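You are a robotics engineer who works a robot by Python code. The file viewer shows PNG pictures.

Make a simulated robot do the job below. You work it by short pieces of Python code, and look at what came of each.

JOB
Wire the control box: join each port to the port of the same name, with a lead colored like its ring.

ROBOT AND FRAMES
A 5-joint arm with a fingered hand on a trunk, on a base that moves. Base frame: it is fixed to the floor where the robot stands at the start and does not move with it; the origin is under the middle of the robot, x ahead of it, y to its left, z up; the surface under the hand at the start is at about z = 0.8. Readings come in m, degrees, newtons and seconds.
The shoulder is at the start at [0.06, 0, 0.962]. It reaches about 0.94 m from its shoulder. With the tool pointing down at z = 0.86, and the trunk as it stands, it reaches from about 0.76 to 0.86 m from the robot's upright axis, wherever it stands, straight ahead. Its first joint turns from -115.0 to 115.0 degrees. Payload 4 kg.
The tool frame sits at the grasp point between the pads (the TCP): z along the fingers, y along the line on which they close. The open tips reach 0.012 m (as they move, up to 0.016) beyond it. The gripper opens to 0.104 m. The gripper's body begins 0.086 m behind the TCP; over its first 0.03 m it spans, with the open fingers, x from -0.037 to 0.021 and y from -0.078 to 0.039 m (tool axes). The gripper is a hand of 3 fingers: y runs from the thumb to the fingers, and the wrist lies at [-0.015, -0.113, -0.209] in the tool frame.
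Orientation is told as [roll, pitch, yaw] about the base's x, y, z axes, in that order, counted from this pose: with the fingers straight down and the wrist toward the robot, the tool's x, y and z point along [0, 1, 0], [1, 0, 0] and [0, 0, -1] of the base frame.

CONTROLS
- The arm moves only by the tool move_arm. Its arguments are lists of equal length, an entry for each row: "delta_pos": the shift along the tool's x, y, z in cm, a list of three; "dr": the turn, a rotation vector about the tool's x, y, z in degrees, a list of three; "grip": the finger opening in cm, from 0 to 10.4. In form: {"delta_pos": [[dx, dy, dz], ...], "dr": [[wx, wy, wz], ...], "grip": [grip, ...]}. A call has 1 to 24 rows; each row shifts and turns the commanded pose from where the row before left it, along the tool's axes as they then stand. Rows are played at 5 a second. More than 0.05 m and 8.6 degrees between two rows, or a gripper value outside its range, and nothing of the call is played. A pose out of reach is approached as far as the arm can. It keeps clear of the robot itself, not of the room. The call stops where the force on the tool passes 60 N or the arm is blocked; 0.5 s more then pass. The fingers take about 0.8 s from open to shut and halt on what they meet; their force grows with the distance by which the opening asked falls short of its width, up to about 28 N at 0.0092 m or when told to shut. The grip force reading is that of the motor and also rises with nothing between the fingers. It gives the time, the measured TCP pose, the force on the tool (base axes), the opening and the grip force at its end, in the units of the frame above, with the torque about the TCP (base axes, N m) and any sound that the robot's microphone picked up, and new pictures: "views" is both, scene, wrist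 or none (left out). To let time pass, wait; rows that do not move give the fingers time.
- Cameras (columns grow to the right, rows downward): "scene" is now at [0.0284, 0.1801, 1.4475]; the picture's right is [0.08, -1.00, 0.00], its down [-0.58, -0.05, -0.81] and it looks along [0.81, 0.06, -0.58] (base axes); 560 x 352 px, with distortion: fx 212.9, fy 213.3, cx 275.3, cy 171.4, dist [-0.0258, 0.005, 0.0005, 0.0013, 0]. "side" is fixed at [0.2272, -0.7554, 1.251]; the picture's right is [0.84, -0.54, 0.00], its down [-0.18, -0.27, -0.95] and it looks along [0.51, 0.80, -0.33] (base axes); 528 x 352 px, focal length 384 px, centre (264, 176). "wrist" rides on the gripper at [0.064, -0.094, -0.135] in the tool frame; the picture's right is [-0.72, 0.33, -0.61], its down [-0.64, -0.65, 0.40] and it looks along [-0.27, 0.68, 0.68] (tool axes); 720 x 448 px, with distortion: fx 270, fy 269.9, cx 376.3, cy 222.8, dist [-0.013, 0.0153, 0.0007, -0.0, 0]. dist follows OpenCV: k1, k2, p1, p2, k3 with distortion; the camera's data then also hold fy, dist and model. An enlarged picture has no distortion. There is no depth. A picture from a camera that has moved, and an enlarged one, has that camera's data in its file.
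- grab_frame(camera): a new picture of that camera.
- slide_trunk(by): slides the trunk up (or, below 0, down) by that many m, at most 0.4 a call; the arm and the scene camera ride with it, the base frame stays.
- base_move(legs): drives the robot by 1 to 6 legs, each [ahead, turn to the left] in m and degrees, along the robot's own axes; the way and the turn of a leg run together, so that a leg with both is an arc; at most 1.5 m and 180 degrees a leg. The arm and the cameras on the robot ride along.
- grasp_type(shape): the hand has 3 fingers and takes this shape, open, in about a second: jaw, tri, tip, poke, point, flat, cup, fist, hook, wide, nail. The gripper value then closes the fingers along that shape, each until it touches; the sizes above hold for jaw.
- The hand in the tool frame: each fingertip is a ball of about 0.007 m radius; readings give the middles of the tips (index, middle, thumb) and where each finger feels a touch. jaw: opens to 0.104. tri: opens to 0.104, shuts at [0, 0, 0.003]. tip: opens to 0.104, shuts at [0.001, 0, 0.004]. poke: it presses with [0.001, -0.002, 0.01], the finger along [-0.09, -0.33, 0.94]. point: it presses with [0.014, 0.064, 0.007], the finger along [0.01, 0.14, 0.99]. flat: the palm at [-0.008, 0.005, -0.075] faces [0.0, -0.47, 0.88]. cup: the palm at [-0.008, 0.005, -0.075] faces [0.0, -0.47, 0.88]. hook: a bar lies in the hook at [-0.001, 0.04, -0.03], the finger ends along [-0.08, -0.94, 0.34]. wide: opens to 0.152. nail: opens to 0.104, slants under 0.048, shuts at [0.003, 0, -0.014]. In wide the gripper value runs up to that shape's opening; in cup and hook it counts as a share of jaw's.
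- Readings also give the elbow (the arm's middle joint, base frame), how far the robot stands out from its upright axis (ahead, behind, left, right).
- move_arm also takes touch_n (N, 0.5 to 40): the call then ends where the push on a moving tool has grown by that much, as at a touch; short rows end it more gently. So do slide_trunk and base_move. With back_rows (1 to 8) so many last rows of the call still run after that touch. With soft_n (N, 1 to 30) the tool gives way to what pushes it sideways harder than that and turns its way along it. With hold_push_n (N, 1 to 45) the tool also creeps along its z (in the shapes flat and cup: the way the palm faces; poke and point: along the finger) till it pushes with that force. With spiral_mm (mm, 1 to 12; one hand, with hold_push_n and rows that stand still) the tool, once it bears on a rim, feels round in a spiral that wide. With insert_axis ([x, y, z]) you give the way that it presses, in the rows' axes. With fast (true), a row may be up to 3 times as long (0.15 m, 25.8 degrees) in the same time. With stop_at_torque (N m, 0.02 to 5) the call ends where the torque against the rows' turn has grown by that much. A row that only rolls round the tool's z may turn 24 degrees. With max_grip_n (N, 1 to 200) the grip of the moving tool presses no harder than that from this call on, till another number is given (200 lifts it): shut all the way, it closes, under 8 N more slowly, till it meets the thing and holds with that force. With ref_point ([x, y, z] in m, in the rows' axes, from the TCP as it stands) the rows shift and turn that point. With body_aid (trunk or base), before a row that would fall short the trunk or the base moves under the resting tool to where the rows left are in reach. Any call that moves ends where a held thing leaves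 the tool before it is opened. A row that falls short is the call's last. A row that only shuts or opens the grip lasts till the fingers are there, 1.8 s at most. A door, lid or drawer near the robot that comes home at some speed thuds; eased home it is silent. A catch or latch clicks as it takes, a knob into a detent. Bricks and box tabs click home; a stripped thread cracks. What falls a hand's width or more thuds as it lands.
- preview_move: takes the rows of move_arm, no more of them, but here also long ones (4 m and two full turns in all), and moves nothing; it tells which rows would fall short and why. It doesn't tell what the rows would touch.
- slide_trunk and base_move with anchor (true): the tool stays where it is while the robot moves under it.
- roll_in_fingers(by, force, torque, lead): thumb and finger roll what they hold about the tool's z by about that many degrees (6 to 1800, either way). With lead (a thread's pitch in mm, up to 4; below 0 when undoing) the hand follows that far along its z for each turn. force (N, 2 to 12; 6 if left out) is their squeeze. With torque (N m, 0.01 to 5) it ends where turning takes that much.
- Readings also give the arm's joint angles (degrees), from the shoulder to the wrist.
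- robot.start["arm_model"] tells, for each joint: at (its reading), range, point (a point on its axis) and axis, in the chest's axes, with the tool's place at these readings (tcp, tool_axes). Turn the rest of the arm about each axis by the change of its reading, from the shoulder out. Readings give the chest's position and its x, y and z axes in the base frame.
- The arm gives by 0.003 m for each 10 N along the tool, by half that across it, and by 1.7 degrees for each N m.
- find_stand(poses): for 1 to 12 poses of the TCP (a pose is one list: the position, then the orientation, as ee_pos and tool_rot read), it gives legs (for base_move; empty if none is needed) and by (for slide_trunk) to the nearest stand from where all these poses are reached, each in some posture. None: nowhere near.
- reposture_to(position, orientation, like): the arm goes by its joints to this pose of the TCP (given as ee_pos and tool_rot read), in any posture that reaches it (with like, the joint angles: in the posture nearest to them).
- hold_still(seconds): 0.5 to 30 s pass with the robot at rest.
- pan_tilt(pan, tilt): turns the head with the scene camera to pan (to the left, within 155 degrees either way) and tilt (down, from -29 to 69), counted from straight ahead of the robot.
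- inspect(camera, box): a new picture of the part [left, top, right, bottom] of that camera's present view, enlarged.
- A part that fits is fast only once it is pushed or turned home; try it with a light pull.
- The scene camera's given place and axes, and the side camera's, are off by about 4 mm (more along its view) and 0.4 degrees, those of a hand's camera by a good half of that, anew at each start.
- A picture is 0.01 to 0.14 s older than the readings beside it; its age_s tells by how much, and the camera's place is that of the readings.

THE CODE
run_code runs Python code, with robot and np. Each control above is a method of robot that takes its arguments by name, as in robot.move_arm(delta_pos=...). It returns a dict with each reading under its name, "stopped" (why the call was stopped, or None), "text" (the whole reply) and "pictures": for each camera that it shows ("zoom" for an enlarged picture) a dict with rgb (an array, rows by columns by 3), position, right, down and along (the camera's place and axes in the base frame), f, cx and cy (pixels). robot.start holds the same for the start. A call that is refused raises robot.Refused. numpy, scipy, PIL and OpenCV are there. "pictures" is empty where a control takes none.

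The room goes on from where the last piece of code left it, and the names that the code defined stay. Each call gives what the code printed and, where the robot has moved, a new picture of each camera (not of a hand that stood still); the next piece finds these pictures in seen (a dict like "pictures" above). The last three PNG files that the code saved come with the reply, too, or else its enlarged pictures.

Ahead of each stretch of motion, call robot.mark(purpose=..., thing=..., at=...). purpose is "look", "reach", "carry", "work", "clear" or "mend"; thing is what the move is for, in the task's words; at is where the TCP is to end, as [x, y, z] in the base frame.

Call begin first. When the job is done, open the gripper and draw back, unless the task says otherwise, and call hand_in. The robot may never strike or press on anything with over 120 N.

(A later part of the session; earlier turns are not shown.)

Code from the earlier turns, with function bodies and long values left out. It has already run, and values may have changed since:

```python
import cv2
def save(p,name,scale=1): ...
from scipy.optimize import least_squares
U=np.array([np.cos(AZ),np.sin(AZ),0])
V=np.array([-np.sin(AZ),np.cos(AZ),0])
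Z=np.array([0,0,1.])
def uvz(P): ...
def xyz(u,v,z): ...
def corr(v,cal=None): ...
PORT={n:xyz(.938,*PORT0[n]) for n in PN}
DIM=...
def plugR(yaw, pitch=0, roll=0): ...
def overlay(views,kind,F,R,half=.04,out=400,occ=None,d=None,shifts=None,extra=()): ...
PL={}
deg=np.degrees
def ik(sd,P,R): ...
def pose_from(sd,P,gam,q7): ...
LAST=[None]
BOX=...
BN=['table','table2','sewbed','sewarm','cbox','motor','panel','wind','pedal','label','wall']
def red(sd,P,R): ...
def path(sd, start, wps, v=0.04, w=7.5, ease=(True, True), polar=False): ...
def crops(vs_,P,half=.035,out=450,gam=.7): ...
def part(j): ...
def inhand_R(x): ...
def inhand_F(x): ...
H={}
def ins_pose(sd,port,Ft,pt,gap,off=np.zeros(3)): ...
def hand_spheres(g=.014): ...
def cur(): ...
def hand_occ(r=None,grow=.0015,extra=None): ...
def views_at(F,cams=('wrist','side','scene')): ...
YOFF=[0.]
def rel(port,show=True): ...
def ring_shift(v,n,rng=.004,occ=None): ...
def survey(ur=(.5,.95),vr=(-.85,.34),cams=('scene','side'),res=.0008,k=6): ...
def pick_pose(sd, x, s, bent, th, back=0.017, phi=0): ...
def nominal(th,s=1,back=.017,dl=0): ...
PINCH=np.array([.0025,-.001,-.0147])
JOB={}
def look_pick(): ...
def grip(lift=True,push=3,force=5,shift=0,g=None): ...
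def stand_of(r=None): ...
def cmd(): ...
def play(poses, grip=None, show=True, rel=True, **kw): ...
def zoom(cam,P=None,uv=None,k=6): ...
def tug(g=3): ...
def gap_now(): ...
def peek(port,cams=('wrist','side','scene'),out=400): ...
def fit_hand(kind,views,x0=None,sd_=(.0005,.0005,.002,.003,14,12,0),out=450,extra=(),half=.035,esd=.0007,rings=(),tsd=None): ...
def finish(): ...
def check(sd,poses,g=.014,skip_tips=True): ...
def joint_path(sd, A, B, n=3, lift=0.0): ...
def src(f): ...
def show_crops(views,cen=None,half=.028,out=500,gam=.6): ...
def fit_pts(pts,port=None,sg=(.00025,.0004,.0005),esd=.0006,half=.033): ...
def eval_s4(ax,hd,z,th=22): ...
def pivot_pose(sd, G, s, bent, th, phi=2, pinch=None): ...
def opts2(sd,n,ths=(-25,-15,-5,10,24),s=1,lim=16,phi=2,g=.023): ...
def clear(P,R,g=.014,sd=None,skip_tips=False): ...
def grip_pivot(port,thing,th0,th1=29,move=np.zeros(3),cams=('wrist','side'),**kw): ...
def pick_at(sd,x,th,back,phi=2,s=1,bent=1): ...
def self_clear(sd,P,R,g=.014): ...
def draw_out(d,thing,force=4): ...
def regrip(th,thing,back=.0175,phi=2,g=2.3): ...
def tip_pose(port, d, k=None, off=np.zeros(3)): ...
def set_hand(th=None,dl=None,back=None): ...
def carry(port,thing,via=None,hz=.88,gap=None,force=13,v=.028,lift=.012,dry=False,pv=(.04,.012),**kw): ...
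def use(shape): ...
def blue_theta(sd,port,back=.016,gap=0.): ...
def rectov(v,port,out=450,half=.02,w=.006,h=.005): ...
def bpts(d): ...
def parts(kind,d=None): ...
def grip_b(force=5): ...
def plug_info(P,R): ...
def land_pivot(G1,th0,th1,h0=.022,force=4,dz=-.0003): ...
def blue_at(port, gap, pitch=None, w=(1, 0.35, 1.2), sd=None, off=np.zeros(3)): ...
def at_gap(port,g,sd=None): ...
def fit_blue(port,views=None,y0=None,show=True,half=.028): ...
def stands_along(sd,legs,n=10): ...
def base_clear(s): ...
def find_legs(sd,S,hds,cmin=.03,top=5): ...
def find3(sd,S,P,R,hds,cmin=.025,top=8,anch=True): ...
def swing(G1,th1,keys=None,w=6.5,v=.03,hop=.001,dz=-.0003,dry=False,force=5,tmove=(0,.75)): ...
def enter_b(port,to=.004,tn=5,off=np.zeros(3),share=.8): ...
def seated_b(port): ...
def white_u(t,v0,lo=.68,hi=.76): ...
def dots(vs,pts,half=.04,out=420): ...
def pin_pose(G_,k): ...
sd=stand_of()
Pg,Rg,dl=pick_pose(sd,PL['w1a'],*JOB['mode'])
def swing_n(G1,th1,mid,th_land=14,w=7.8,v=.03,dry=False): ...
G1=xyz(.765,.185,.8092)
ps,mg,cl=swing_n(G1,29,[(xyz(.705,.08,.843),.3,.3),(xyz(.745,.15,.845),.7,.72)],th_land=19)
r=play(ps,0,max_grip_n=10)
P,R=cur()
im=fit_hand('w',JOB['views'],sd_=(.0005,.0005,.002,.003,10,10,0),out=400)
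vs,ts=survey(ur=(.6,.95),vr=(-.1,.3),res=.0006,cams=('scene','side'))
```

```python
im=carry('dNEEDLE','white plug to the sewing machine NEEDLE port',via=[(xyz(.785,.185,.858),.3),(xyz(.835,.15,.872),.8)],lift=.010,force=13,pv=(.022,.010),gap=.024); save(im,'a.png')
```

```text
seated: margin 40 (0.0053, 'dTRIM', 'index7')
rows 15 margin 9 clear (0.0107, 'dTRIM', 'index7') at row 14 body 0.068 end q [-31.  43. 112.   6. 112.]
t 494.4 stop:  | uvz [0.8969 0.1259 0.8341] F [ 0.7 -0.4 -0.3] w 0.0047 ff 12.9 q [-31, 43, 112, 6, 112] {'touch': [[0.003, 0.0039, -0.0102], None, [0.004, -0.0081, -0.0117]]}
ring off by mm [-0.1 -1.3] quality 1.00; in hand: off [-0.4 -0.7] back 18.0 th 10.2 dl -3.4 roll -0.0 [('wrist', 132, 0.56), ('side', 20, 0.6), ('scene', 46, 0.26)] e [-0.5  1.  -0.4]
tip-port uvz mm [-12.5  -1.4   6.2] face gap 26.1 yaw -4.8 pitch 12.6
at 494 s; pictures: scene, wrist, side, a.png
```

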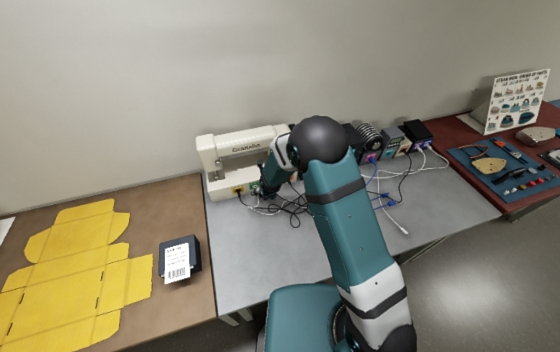

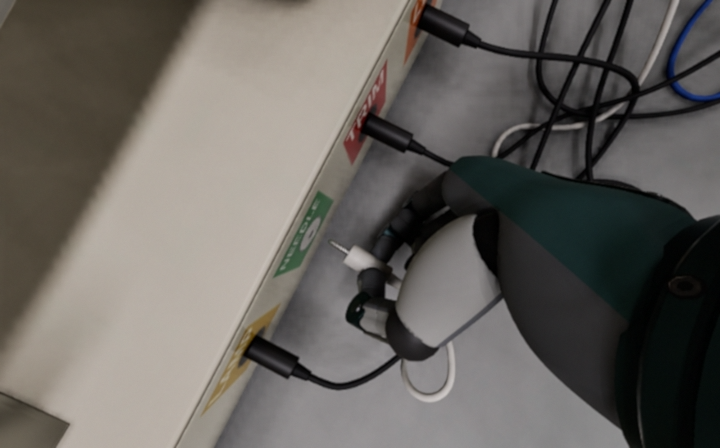

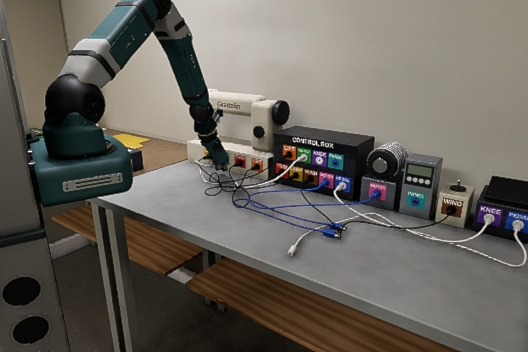

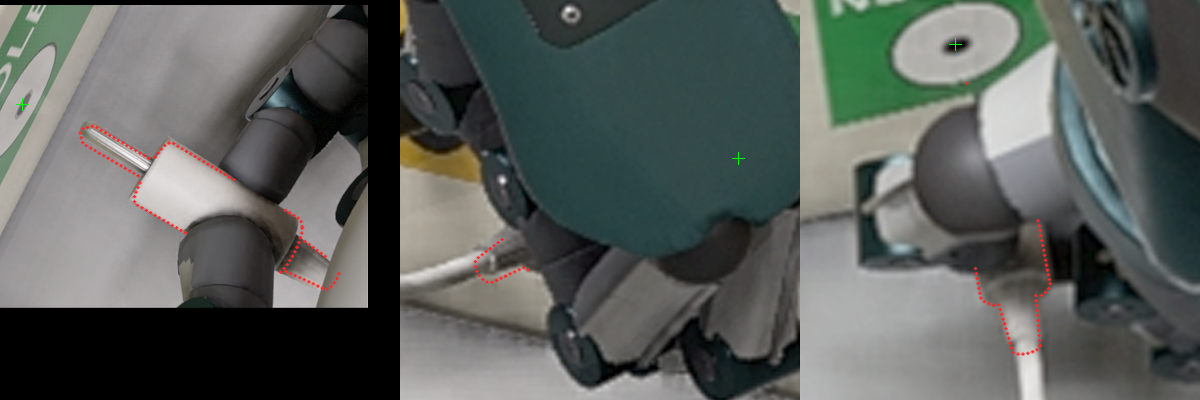

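```python
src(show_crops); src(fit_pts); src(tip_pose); print(DIM['w']); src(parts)
P,R=cur(); G=P+R@PINCH
vs=JOB['views']; im=show_crops(vs,G+.004*U,.036); save(im,'a.png')
```

```text
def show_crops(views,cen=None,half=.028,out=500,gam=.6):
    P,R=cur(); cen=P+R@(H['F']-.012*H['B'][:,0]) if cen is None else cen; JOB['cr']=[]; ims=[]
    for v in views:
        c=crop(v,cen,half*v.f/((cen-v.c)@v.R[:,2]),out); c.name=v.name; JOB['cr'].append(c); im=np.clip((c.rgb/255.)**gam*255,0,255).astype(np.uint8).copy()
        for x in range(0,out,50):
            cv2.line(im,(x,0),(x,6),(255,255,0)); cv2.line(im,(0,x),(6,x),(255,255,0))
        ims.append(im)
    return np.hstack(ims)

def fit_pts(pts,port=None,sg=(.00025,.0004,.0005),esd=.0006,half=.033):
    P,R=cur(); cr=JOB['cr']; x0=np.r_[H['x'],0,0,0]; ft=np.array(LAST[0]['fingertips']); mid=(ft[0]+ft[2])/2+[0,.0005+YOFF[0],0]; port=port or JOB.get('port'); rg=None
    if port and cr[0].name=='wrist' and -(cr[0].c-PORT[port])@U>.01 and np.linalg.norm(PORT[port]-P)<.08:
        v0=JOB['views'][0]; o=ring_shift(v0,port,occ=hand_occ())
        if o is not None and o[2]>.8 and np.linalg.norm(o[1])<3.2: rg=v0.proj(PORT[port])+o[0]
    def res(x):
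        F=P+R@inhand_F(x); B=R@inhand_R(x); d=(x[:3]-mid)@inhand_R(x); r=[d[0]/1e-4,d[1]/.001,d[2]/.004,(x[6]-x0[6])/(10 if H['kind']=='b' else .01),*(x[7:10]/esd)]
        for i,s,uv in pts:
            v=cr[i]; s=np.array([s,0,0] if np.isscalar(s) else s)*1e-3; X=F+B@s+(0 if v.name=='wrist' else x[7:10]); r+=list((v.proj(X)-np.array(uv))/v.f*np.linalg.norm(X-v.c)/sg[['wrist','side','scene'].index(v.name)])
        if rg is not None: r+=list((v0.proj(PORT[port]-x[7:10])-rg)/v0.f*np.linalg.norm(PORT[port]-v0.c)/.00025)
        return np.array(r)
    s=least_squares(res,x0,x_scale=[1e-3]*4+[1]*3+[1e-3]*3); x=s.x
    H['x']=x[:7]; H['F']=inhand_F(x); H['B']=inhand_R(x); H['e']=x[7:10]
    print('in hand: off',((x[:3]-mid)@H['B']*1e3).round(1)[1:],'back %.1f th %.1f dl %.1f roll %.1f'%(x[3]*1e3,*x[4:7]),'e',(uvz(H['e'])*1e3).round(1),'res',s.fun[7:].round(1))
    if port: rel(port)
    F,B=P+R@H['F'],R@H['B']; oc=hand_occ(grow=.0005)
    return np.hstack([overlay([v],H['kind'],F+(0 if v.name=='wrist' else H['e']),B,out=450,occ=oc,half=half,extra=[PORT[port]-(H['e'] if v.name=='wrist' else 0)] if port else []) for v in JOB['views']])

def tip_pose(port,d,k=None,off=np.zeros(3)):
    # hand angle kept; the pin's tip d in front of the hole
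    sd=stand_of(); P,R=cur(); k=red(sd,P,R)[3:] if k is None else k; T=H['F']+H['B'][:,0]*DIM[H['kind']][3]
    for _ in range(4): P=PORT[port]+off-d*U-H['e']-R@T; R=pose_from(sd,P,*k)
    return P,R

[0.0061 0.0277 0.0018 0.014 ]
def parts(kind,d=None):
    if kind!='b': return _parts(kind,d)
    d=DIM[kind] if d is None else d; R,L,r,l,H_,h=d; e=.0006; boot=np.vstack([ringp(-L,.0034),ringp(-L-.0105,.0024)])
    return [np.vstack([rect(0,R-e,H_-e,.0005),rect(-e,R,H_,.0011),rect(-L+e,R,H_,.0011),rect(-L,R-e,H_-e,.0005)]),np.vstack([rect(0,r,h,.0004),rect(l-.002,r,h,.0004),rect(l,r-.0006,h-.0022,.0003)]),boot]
at 494 s; pictures: a.png
```

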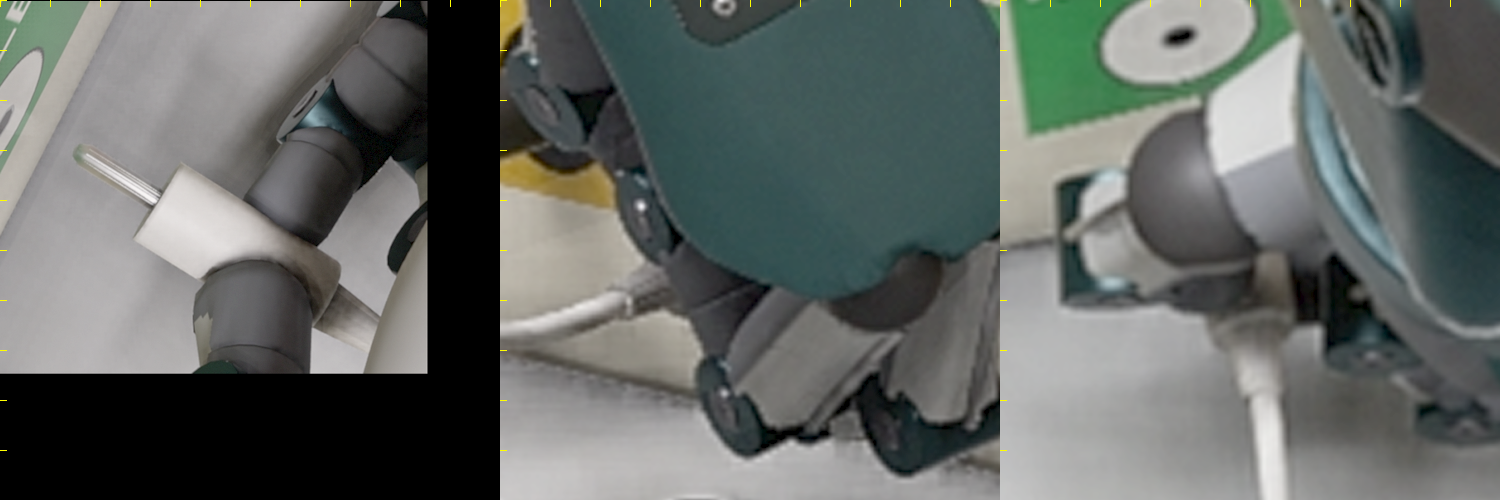

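```python
sb=parts('w')[-1][:,0].min()*1e3; print(sb)
H['x'][4]=20; H['x'][5]=0; set_hand()
im=fit_pts([(0,14,(75,149.5)),(0,0,(158,201)),(0,-27.7,(327,295)),(1,sb,(127,303)),(2,sb,(263,388))]); save(im,'a.png')
```

```text
-38.199999999999996
in hand: off [0.4 1.6] back 18.9 th 8.5 dl -4.8 roll -0.0 e [-0.4  1.1 -0.2] res [-1.2 -0.2  1.5 -0.3 -1.5  0.6 -0.2 -0.6  2.2  1.6  1.   0.6]
tip-port uvz mm [-12.4  -2.4  10. ] face gap 25.9 yaw -4.9 pitch 14.8
at 494 s; pictures: a.png
```

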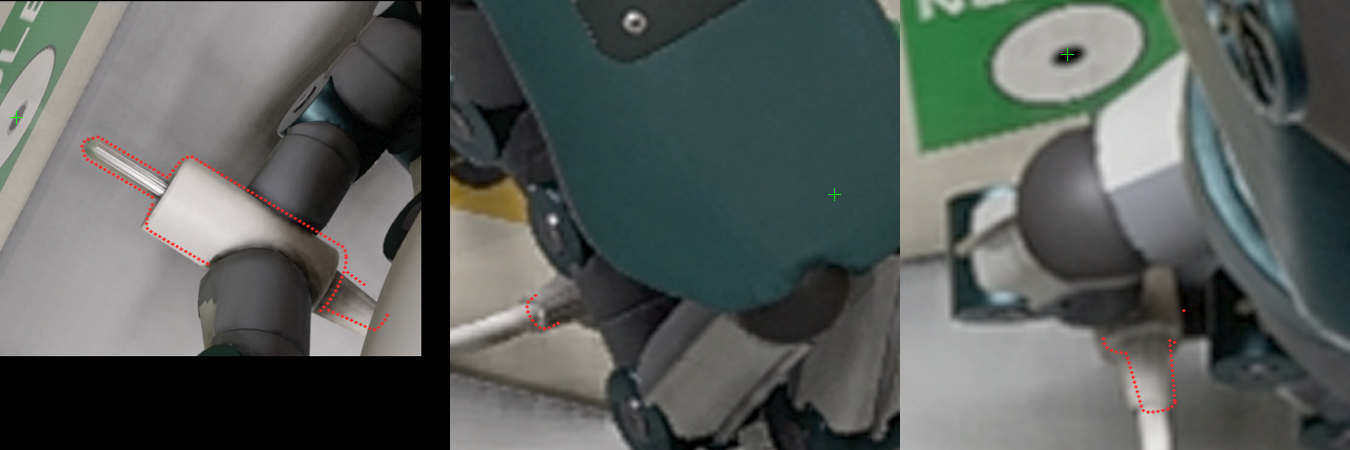

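```python
P,R=cur(); G=P+R@PINCH
vw=corr(zoom('wrist',G+.008*U,k=6)); vsd=JOB['views'][1]; vsc=JOB['views'][2]; xs=H['x'].copy(); e_=H['e'].copy()
a=crops([vw],P+R@H['F'],half=.013,out=500,gam=1.6); Xb=P+R@(H['F']-.036*H['B'][:,0])
b=crops([corr(zoom('side',Xb,k=6))],Xb,half=.016,out=500,gam=.7); c=crops([corr(zoom('scene',Xb,k=6))],Xb,half=.02,out=500,gam=.8)
save(np.hstack([a,b,c]),'a.png')
for pt in (0,7,15):
    for yw in (0,-5):
        d=plugR(yw,pt)[:,0]; print(pt,yw,[round(float(deg(np.arctan2(*((v.proj(Xb+.005*d)-v.proj(Xb))*[1,-1])[::-1]))),1) for v in (vsd,vsc)],round(float(uvz(d)[2]),2))
```

```text
0 0 [19.4, 107.0] 0.0
0 -5 [16.8, 101.1] 0.0
7 0 [27.8, 106.2] 0.12
7 -5 [24.8, 100.7] 0.12
15 0 [36.5, 105.4] 0.26
15 -5 [33.2, 100.3] 0.26
at 494 s; pictures: a.png
```

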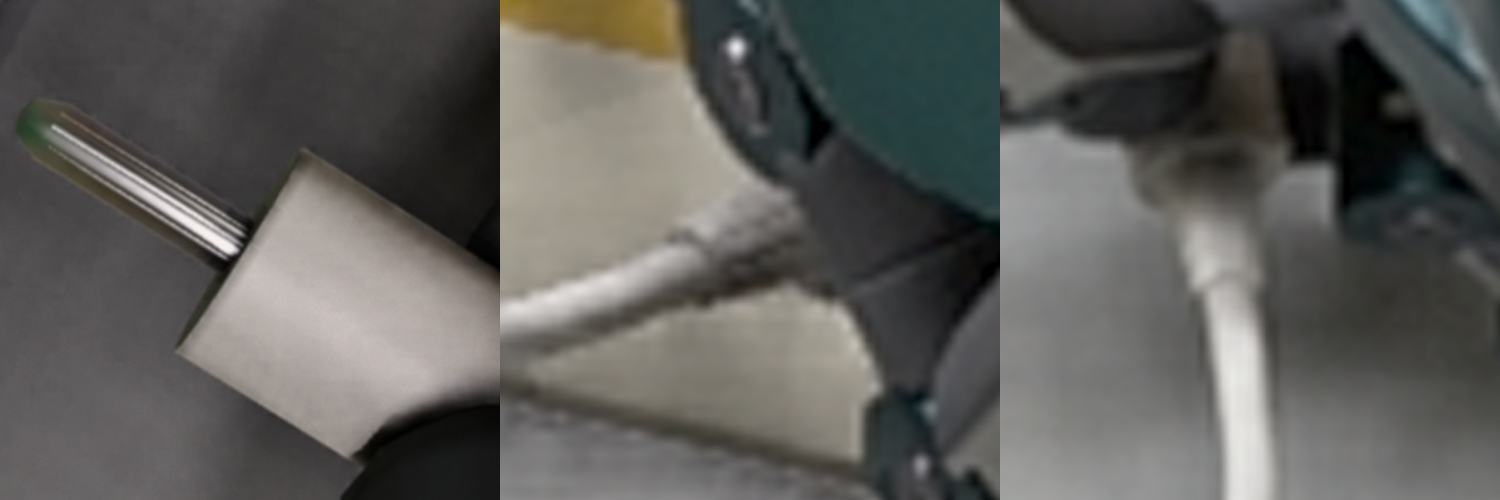

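```python
def fit_cues(pts,slopes=(),facevis=None,port=None,sg=(.00025,.0007,.0008),esd=.0006,half=.033):
    P,R=cur(); cr=JOB['cr']; x0=np.r_[H['x'],0,0,0]; ft=np.array(LAST[0]['fingertips']); mid=(ft[0]+ft[2])/2+[0,.0005+YOFF[0],0]; port=port or JOB.get('port'); rg=None
    v0=JOB['views'][0]; o=ring_shift(v0,port,occ=hand_occ())
    if o is not None and o[2]>.8 and np.linalg.norm(o[1])<3.2: rg=v0.proj(PORT[port])+o[0]
    def res(x):
        F=P+R@inhand_F(x); B=R@inhand_R(x); d=(x[:3]-mid)@inhand_R(x); r=[d[0]/1e-4,d[1]/.001,d[2]/.003,(x[6]-x0[6])/.01,*(x[7:10]/esd)]
        for i,s,uv in pts:
            v=cr[i]; X=F+B[:,0]*s*1e-3+(0 if v.name=='wrist' else x[7:10]); r+=list((v.proj(X)-np.array(uv))/v.f*np.linalg.norm(X-v.c)/sg[['wrist','side','scene'].index(v.name)])
        for i,a,sd_ in slopes:
            v=cr[i]; X=F-.036*B[:,0]; r.append((deg(np.arctan2(*((v.proj(X+.005*B[:,0])-v.proj(X))*[1,-1])[::-1]))-a)/sd_)
        if facevis is not None: w=v0.c-F; r.append((deg(np.arcsin(w@B[:,0]/np.linalg.norm(w)))-facevis)/1.)
        if rg is not None: r+=list((v0.proj(PORT[port]-x[7:10])-rg)/v0.f*np.linalg.norm(PORT[port]-v0.c)/.00025)
        return np.array(r)
    s=least_squares(res,x0,x_scale=[1e-3]*4+[1]*3+[1e-3]*3); x=s.x
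    H['x']=x[:7]; set_hand(); H['e']=x[7:10]
    print('in hand: off',((x[:3]-mid)@H['B']*1e3).round(1)[1:],'back %.1f th %.1f dl %.1f'%(x[3]*1e3,*x[4:6]),'e',(uvz(H['e'])*1e3).round(1),'res',s.fun[7:].round(1)); rel(port)
    F,B=P+R@H['F'],R@H['B']; oc=hand_occ(grow=.0005)
    return np.hstack([overlay([v],H['kind'],F+(0 if v.name=='wrist' else H['e']),B,out=450,occ=oc,half=half,extra=[PORT[port]-(H['e'] if v.name=='wrist' else 0)]) for v in JOB['views']])
im=fit_cues([(0,14,(75,149.5)),(0,0,(158,201)),(0,-27.7,(327,297)),(1,sb,(127,303)),(2,sb,(263,388))],slopes=[(1,23.5,2),(2,99.5,1.5)],facevis=4.4); save(im,'a.png')
o=at_gap('dNEEDLE',0); print(ik(stand_of(),*o)['q'].round(),clear(*o,.008,stand_of(),True))
```

```text
in hand: off [-0.5  0.2] back 18.4 th 14.3 dl -0.3 e [-0.5  1.  -0.3] res [-0.6 -0.1  1.1 -0.5 -1.   0.5 -0.8 -0.9  1.5  1.2  1.1  1.3 -0.3  0.5  0.9]
tip-port uvz mm [-11.7  -1.9   4. ] face gap 25.5 yaw -4.3 pitch 7.5 
[-30.  47. 100.  22. 107.] (0.0056, 'dTRIM', 'index7')
at 494 s; pictures: a.png
```

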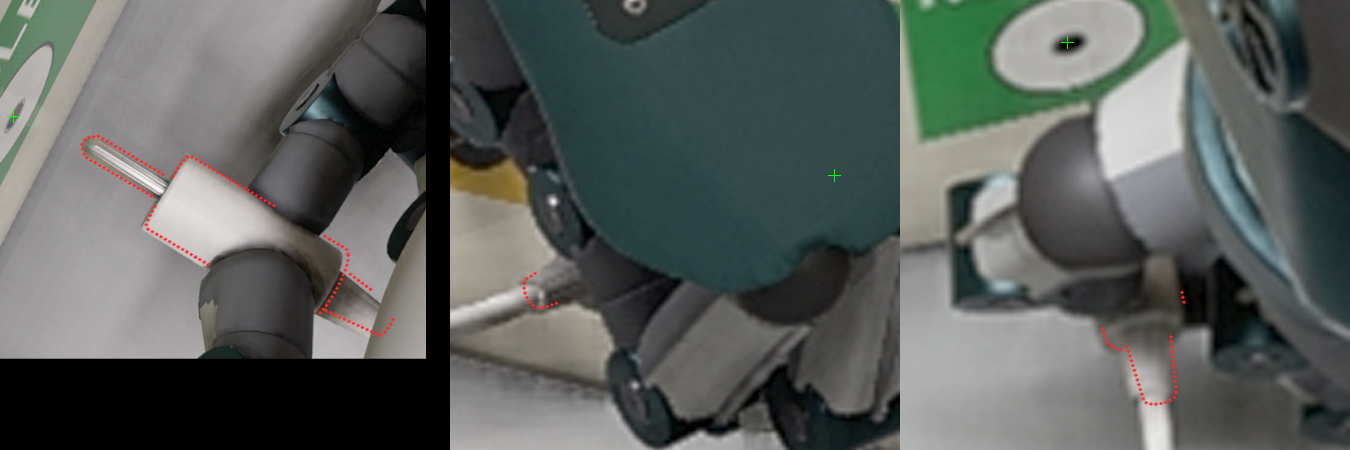

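```python
sd=stand_of(); k0=red(sd,*cur())[3:]; k1=red(sd,*at_gap('dNEEDLE',.016))[3:]; print(k0,k1); k=k0+.45*(k1-k0)
robot.mark(purpose='work',thing='push the plug into the sewing machine NEEDLE port',at=at_gap('dNEEDLE',0)[0].round(3).tolist())
ps=path(sd,cur(),[tip_pose('dNEEDLE',.0025,k)],v=.006,w=3); check(sd,ps,.008); r=play(ps,0); rel('dNEEDLE')
P,R=cur(); c=PORT['dNEEDLE']-.008*U; JOB['views']=views_at(c,('wrist','side','scene'))
a=show_crops(JOB['views'],PORT['dNEEDLE']-.02*U,.036); save(a,'a.png'); save(peek('dNEEDLE',cams=('wrist','scene'),out=600),'b.png')
```

```text
[ 19.1686 112.0944] [ 11.3375 107.4067]
rows 4 margin 36 clear (0.0088, 'dTRIM', 'index7') at row 2 body 0.168 end q [-31.  44. 107.  13. 110.]
t 495.5 stop:  | uvz [0.9056 0.1262 0.8314] F [-0.1 -0.2 -0.3] w 0.0047 ff 12.8 q [-31, 45, 107, 13, 110] {'touch': [[0.0031, 0.0043, -0.0102], None, [0.0047, -0.0082, -0.0119]]}
tip-port uvz mm [-1.7 -0.3 -0.1] face gap 15.7 yaw -2.2 pitch 4.2
at 496 s; pictures: scene, wrist, side, a.png, b.png
```

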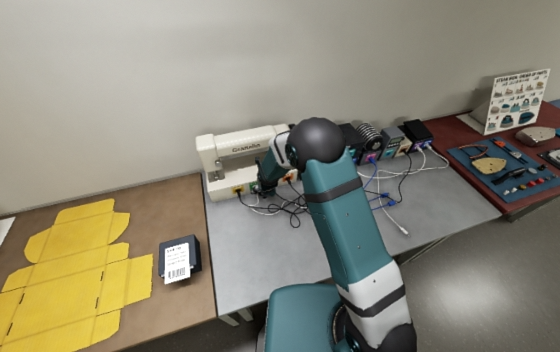

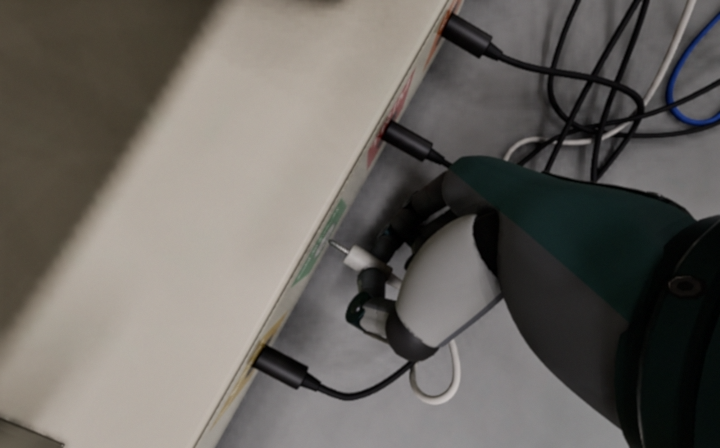

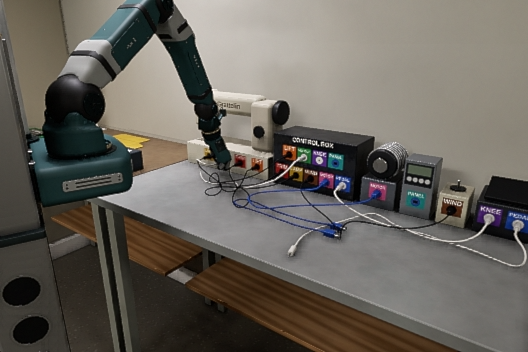

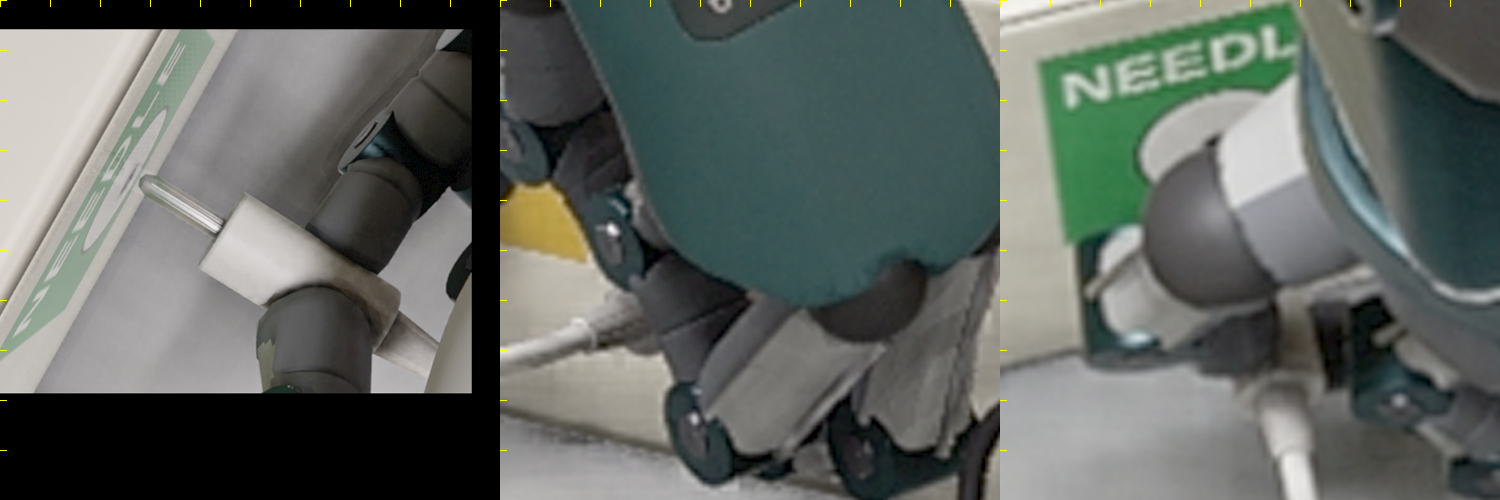

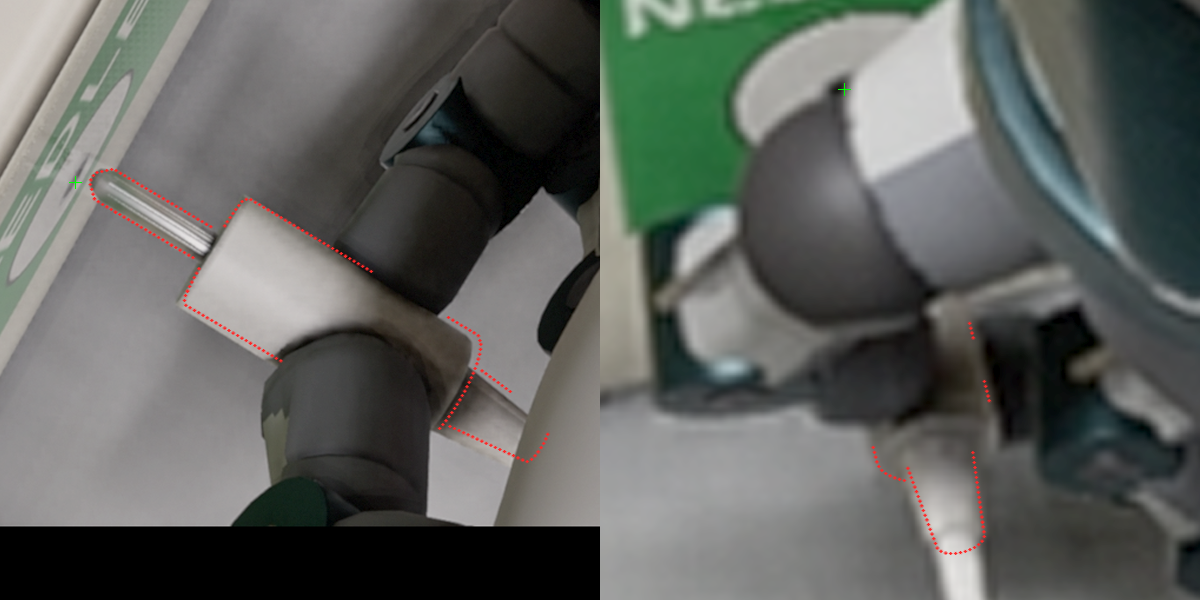

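```python
k0=red(sd,*cur())[3:]; ds=np.array([.0008,-.0004,-.0016,-.003,-.0045,-.006,-.0075,-.009,-.0105])
ps=[tip_pose('dNEEDLE',d,k0+(k1-k0)*.8*np.clip((-d-.001)/.006,0,1)) for d in ds]; check(sd,ps,.008)
r=play(ps,0,touch_n=4); print('gap by the hand %.1f'%(gap_now()*1e3))
save(peek('dNEEDLE',cams=('wrist','scene'),out=600),'b.png')
```

```text
rows 9 margin 40 clear (0.0056, 'dTRIM', 'index7') at row 7 body 0.173 end q [-30.  46. 101.  20. 108.]
t 497.7 stop: stopped in row 8: the force on the tool changed by as much as was aske | uvz [0.9123 0.1253 0.833 ] F [1.3 0.2 1.3] w 0.0046 ff 13.3 q [-31, 46, 103, 19, 108] {'touch': [[0.0029, 0.0038, -0.0109], None, [0.0037, -0.0074, -0.0119]]}
gap by the hand 7.9
at 498 s; pictures: scene, wrist, side, b.png
```

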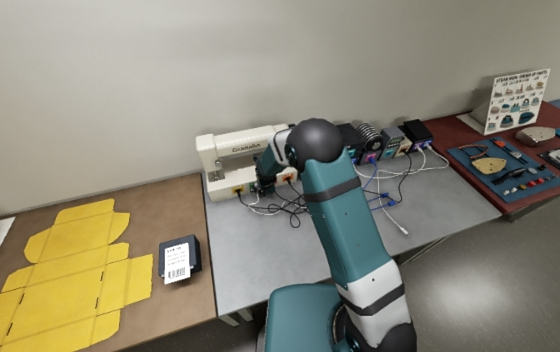

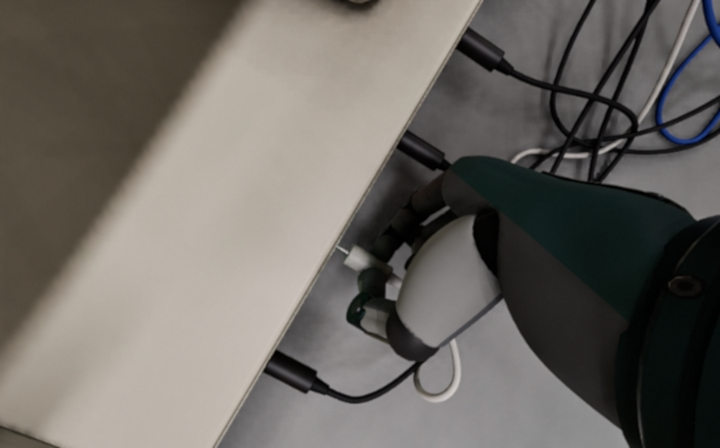

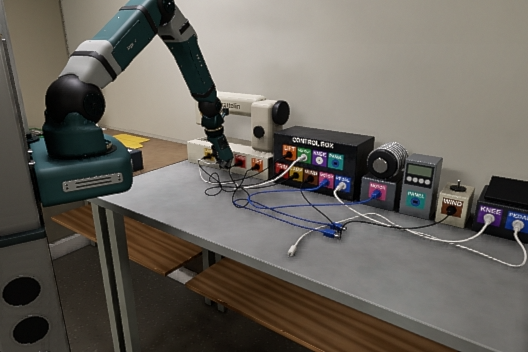

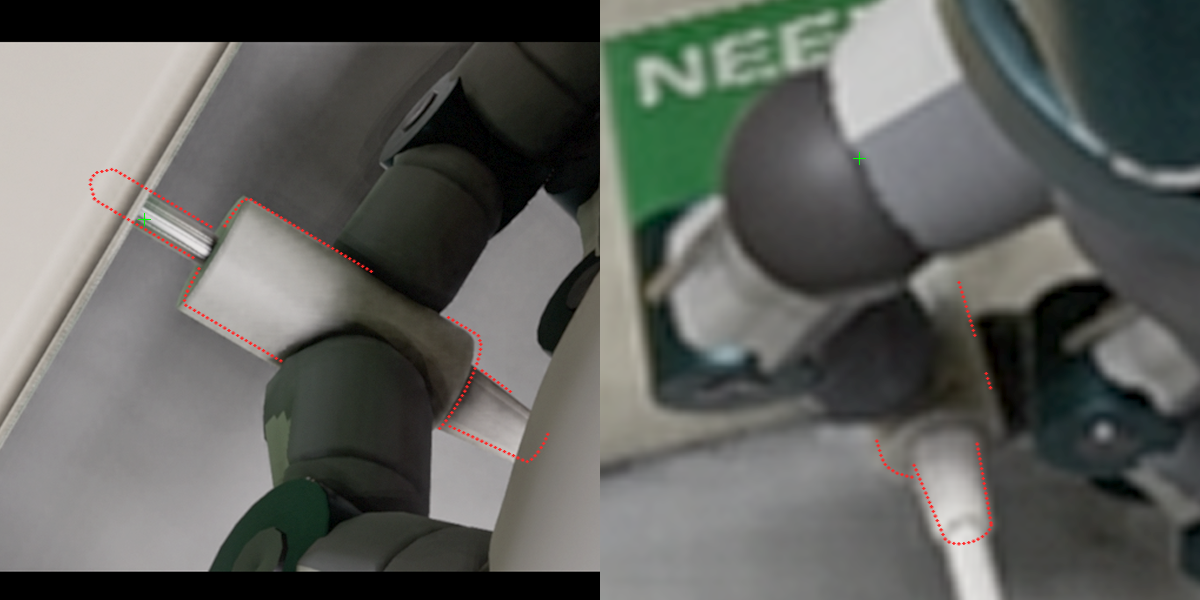

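```python
im=finish(); print(LAST[0].get('heard')); save(np.hstack([peek('dNEEDLE',cams=('wrist',),out=300),im]),'a.png')
```

```text
t 500.1 stop:  | uvz [0.9187 0.1258 0.8322] F [-18.9   3.3   2.6] w 0.0048 ff 27.7 q [-30, 47, 100, 21, 108] {'touch': [[0.0023, 0.0039, -0.0119], None, [0.0007, -0.0074, -0.0127]]}
  err mm [-9.6  0.3 -0.4] deg [-0.1   0.1  -0.11]
gap by the hand 1.5 mm [[0.0036, 0.0072, -0.0143], [-0.0083, -0.0027, -0.058], [0.0003, -0.0113, -0.0154]]
NO SNAP
None
at 500 s; pictures: scene, wrist, side, a.png
```

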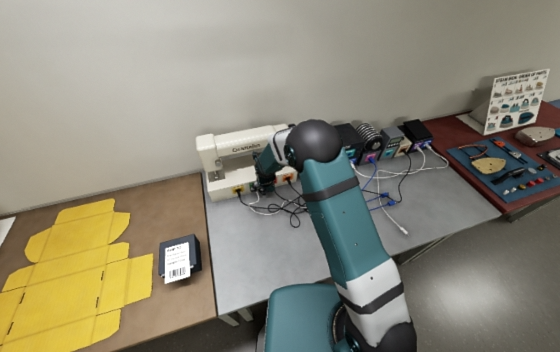

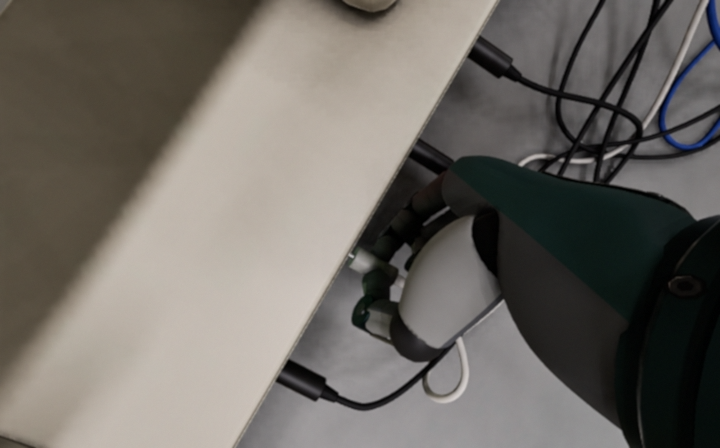

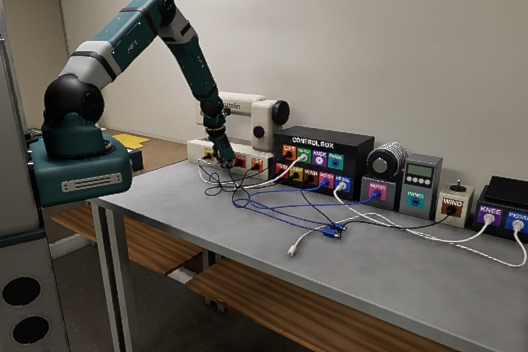

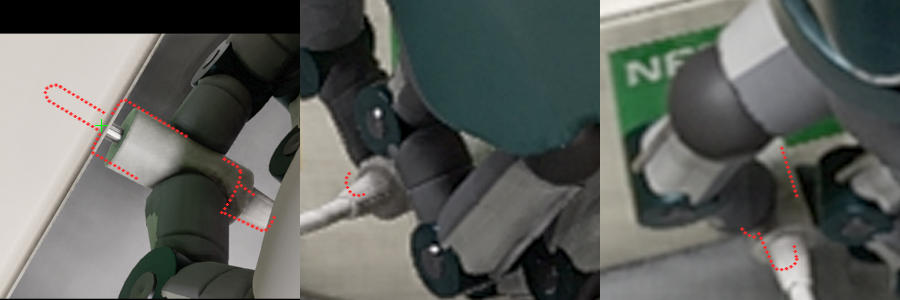

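```python
JOB['views']=views_at(PORT['dNEEDLE']-.02*U,('wrist','side','scene'))
a=show_crops(JOB['views'],PORT['dNEEDLE']-.025*U,.028); 
a=a.copy()
for i,v in enumerate(JOB['cr']):
    for s in (0,.005,.0327,.0432):
        q=v.proj(PORT['dNEEDLE']-s*U-(H['e'] if v.name=='wrist' else 0)); cv2.circle(a,(int(q[0])+500*i,int(q[1])),2,(255,0,0),-1)
save(a,'a.png')
```

```text
at 500 s; pictures: a.png
```

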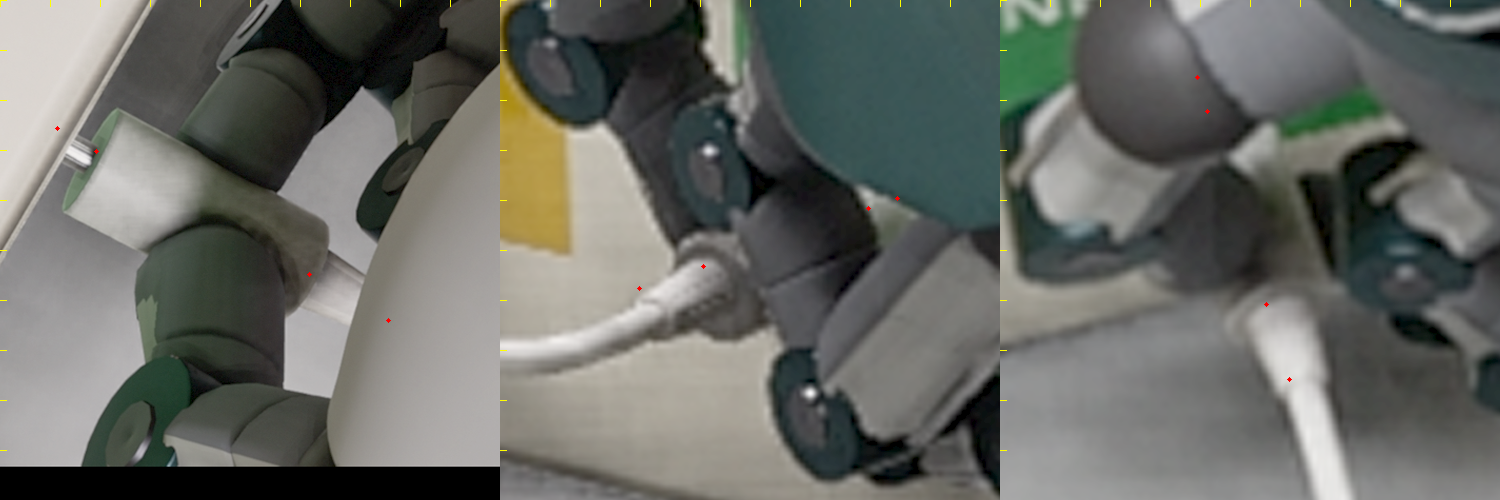

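```python
sd=stand_of(); P,R=cur(); Pc,Rc=cmd(); off=.0026*Z+.0012*V; print(uvz(Pc-P)*1e3)
Pe=P+off+.005*U; print(clear(Pe,R,.008,sd,True)); Hs=hand_spheres(.008); C=uvz(Pe+Hs[:,:3]@R.T); 
for n,b in zip(BN,BOX):
    if n.startswith('sew'):
        b=np.array(b).reshape(3,2); d=np.linalg.norm(np.maximum(0,np.maximum(b[:,0]-C,C-b[:,1])),axis=1)-Hs[:,3]; j=np.argmin(d); print(n,round(d[j],4),part(j))
robot.mark(purpose='mend',thing='white plug wedged in the NEEDLE port: square it and press it home',at=Pe.round(3).tolist())
ps=[(Pc-.004*U+.3*off,Rc),(Pc-.0075*U+.7*off,Rc),(Pc-.0085*U+off,Rc)]+[(Pc+x*U+off,Rc) for x in (-.007,-.005,-.003,-.001,.001,.003)]
r=play(ps,0,rel=False,max_grip_n=26); print(r.get('heard'),r['fingertips'])
JOB['views']=views_at(PORT['dNEEDLE']-.02*U,('wrist','side','scene'))
def axis_dots(port,ss,half=.028):
    a=show_crops(JOB['views'],PORT[port]-.025*U,half).copy()
    for i,v in enumerate(JOB['cr']):
        for s in ss:
            q=v.proj(PORT[port]-s*U-(H['e'] if v.name=='wrist' else 0)); cv2.circle(a,(int(q[0])+500*i,int(q[1])),2,(255,0,0),-1)
    return a
save(axis_dots('dNEEDLE',(0,.0277,.0382)),'a.png')
```

```text
[ 9.0885 -0.2112 -0.0695]
(0.0049, 'sewarm', 'camera')
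sewbed 0.005 thumb0
sewarm 0.0049 camera
sewhead 0.107 camera
t 502.1 stop:  | uvz [0.9225 0.1261 0.8338] F [-14.5  -0.5  -3.4] w 0.004 ff 26.4 q [-30, 47, 99, 22, 108] {'touch': [[0.0047, 0.0041, -0.0116], None, [0.0026, -0.0064, -0.0134]], 'heard': 'snap'}
  err mm [-8.3 -0.6 -1. ] deg [-0.08  0.31 -0.22]
snap [[0.0036, 0.0072, -0.0143], [-0.0083, -0.0027, -0.058], [0.0001, -0.0113, -0.0162]]
at 502 s; pictures: scene, wrist, side, a.png
```

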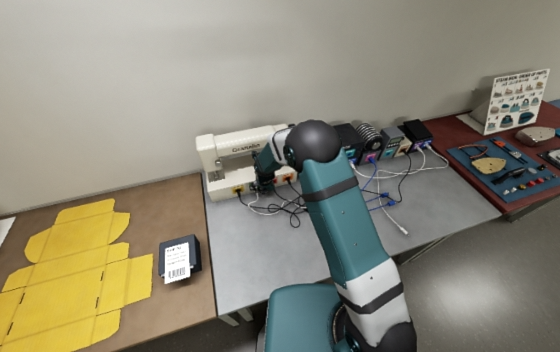

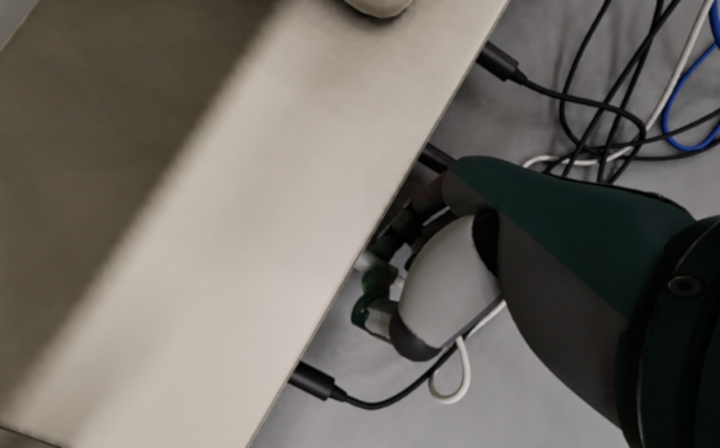

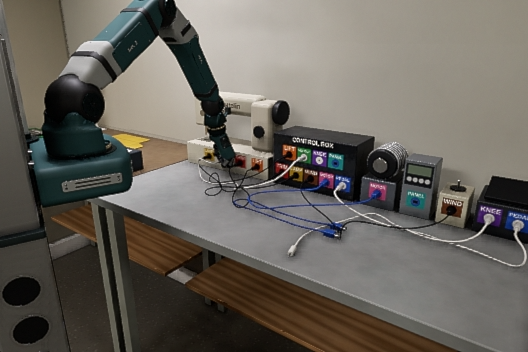

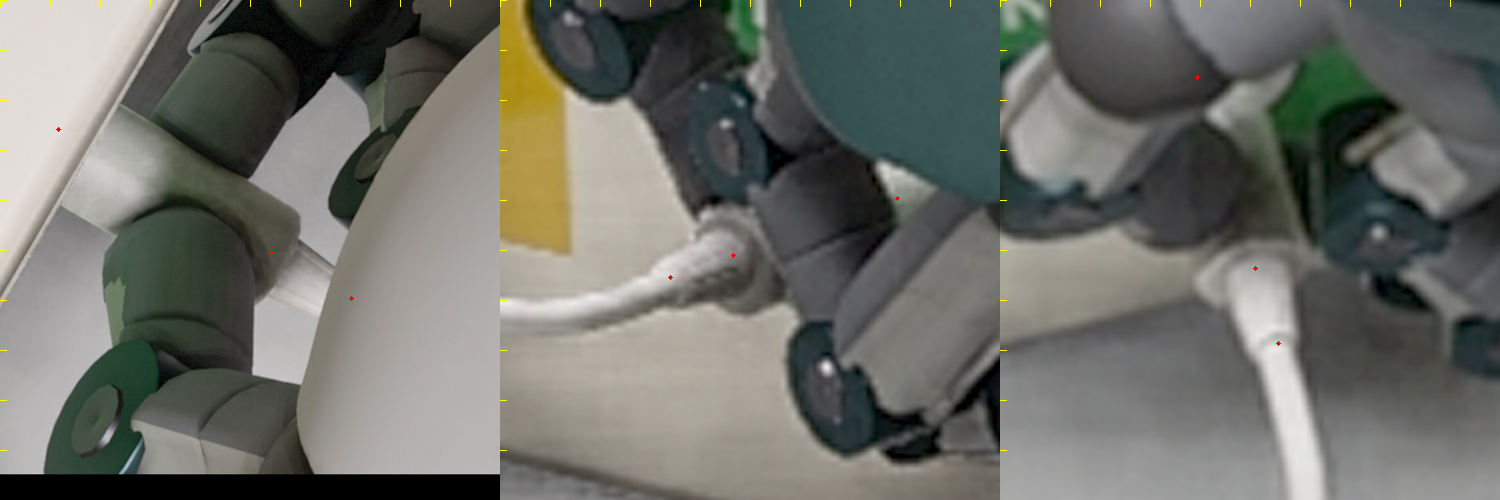

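```python
im=tug(); JOB['views']=views_at(PORT['dNEEDLE']-.02*U,('wrist','side','scene')); save(axis_dots('dNEEDLE',(0,.0277,.0382)),'a.png')
vs,ts=survey(ur=(.5,.95),vr=(-.85,-.05),res=.0007,cams=('scene','side')); save(np.vstack(ts),'b.png')
```

```text
pull 5.1 N ff 3.1 None None moved 2.9
at 503 s; pictures: scene, wrist, side, a.png, b.png
```

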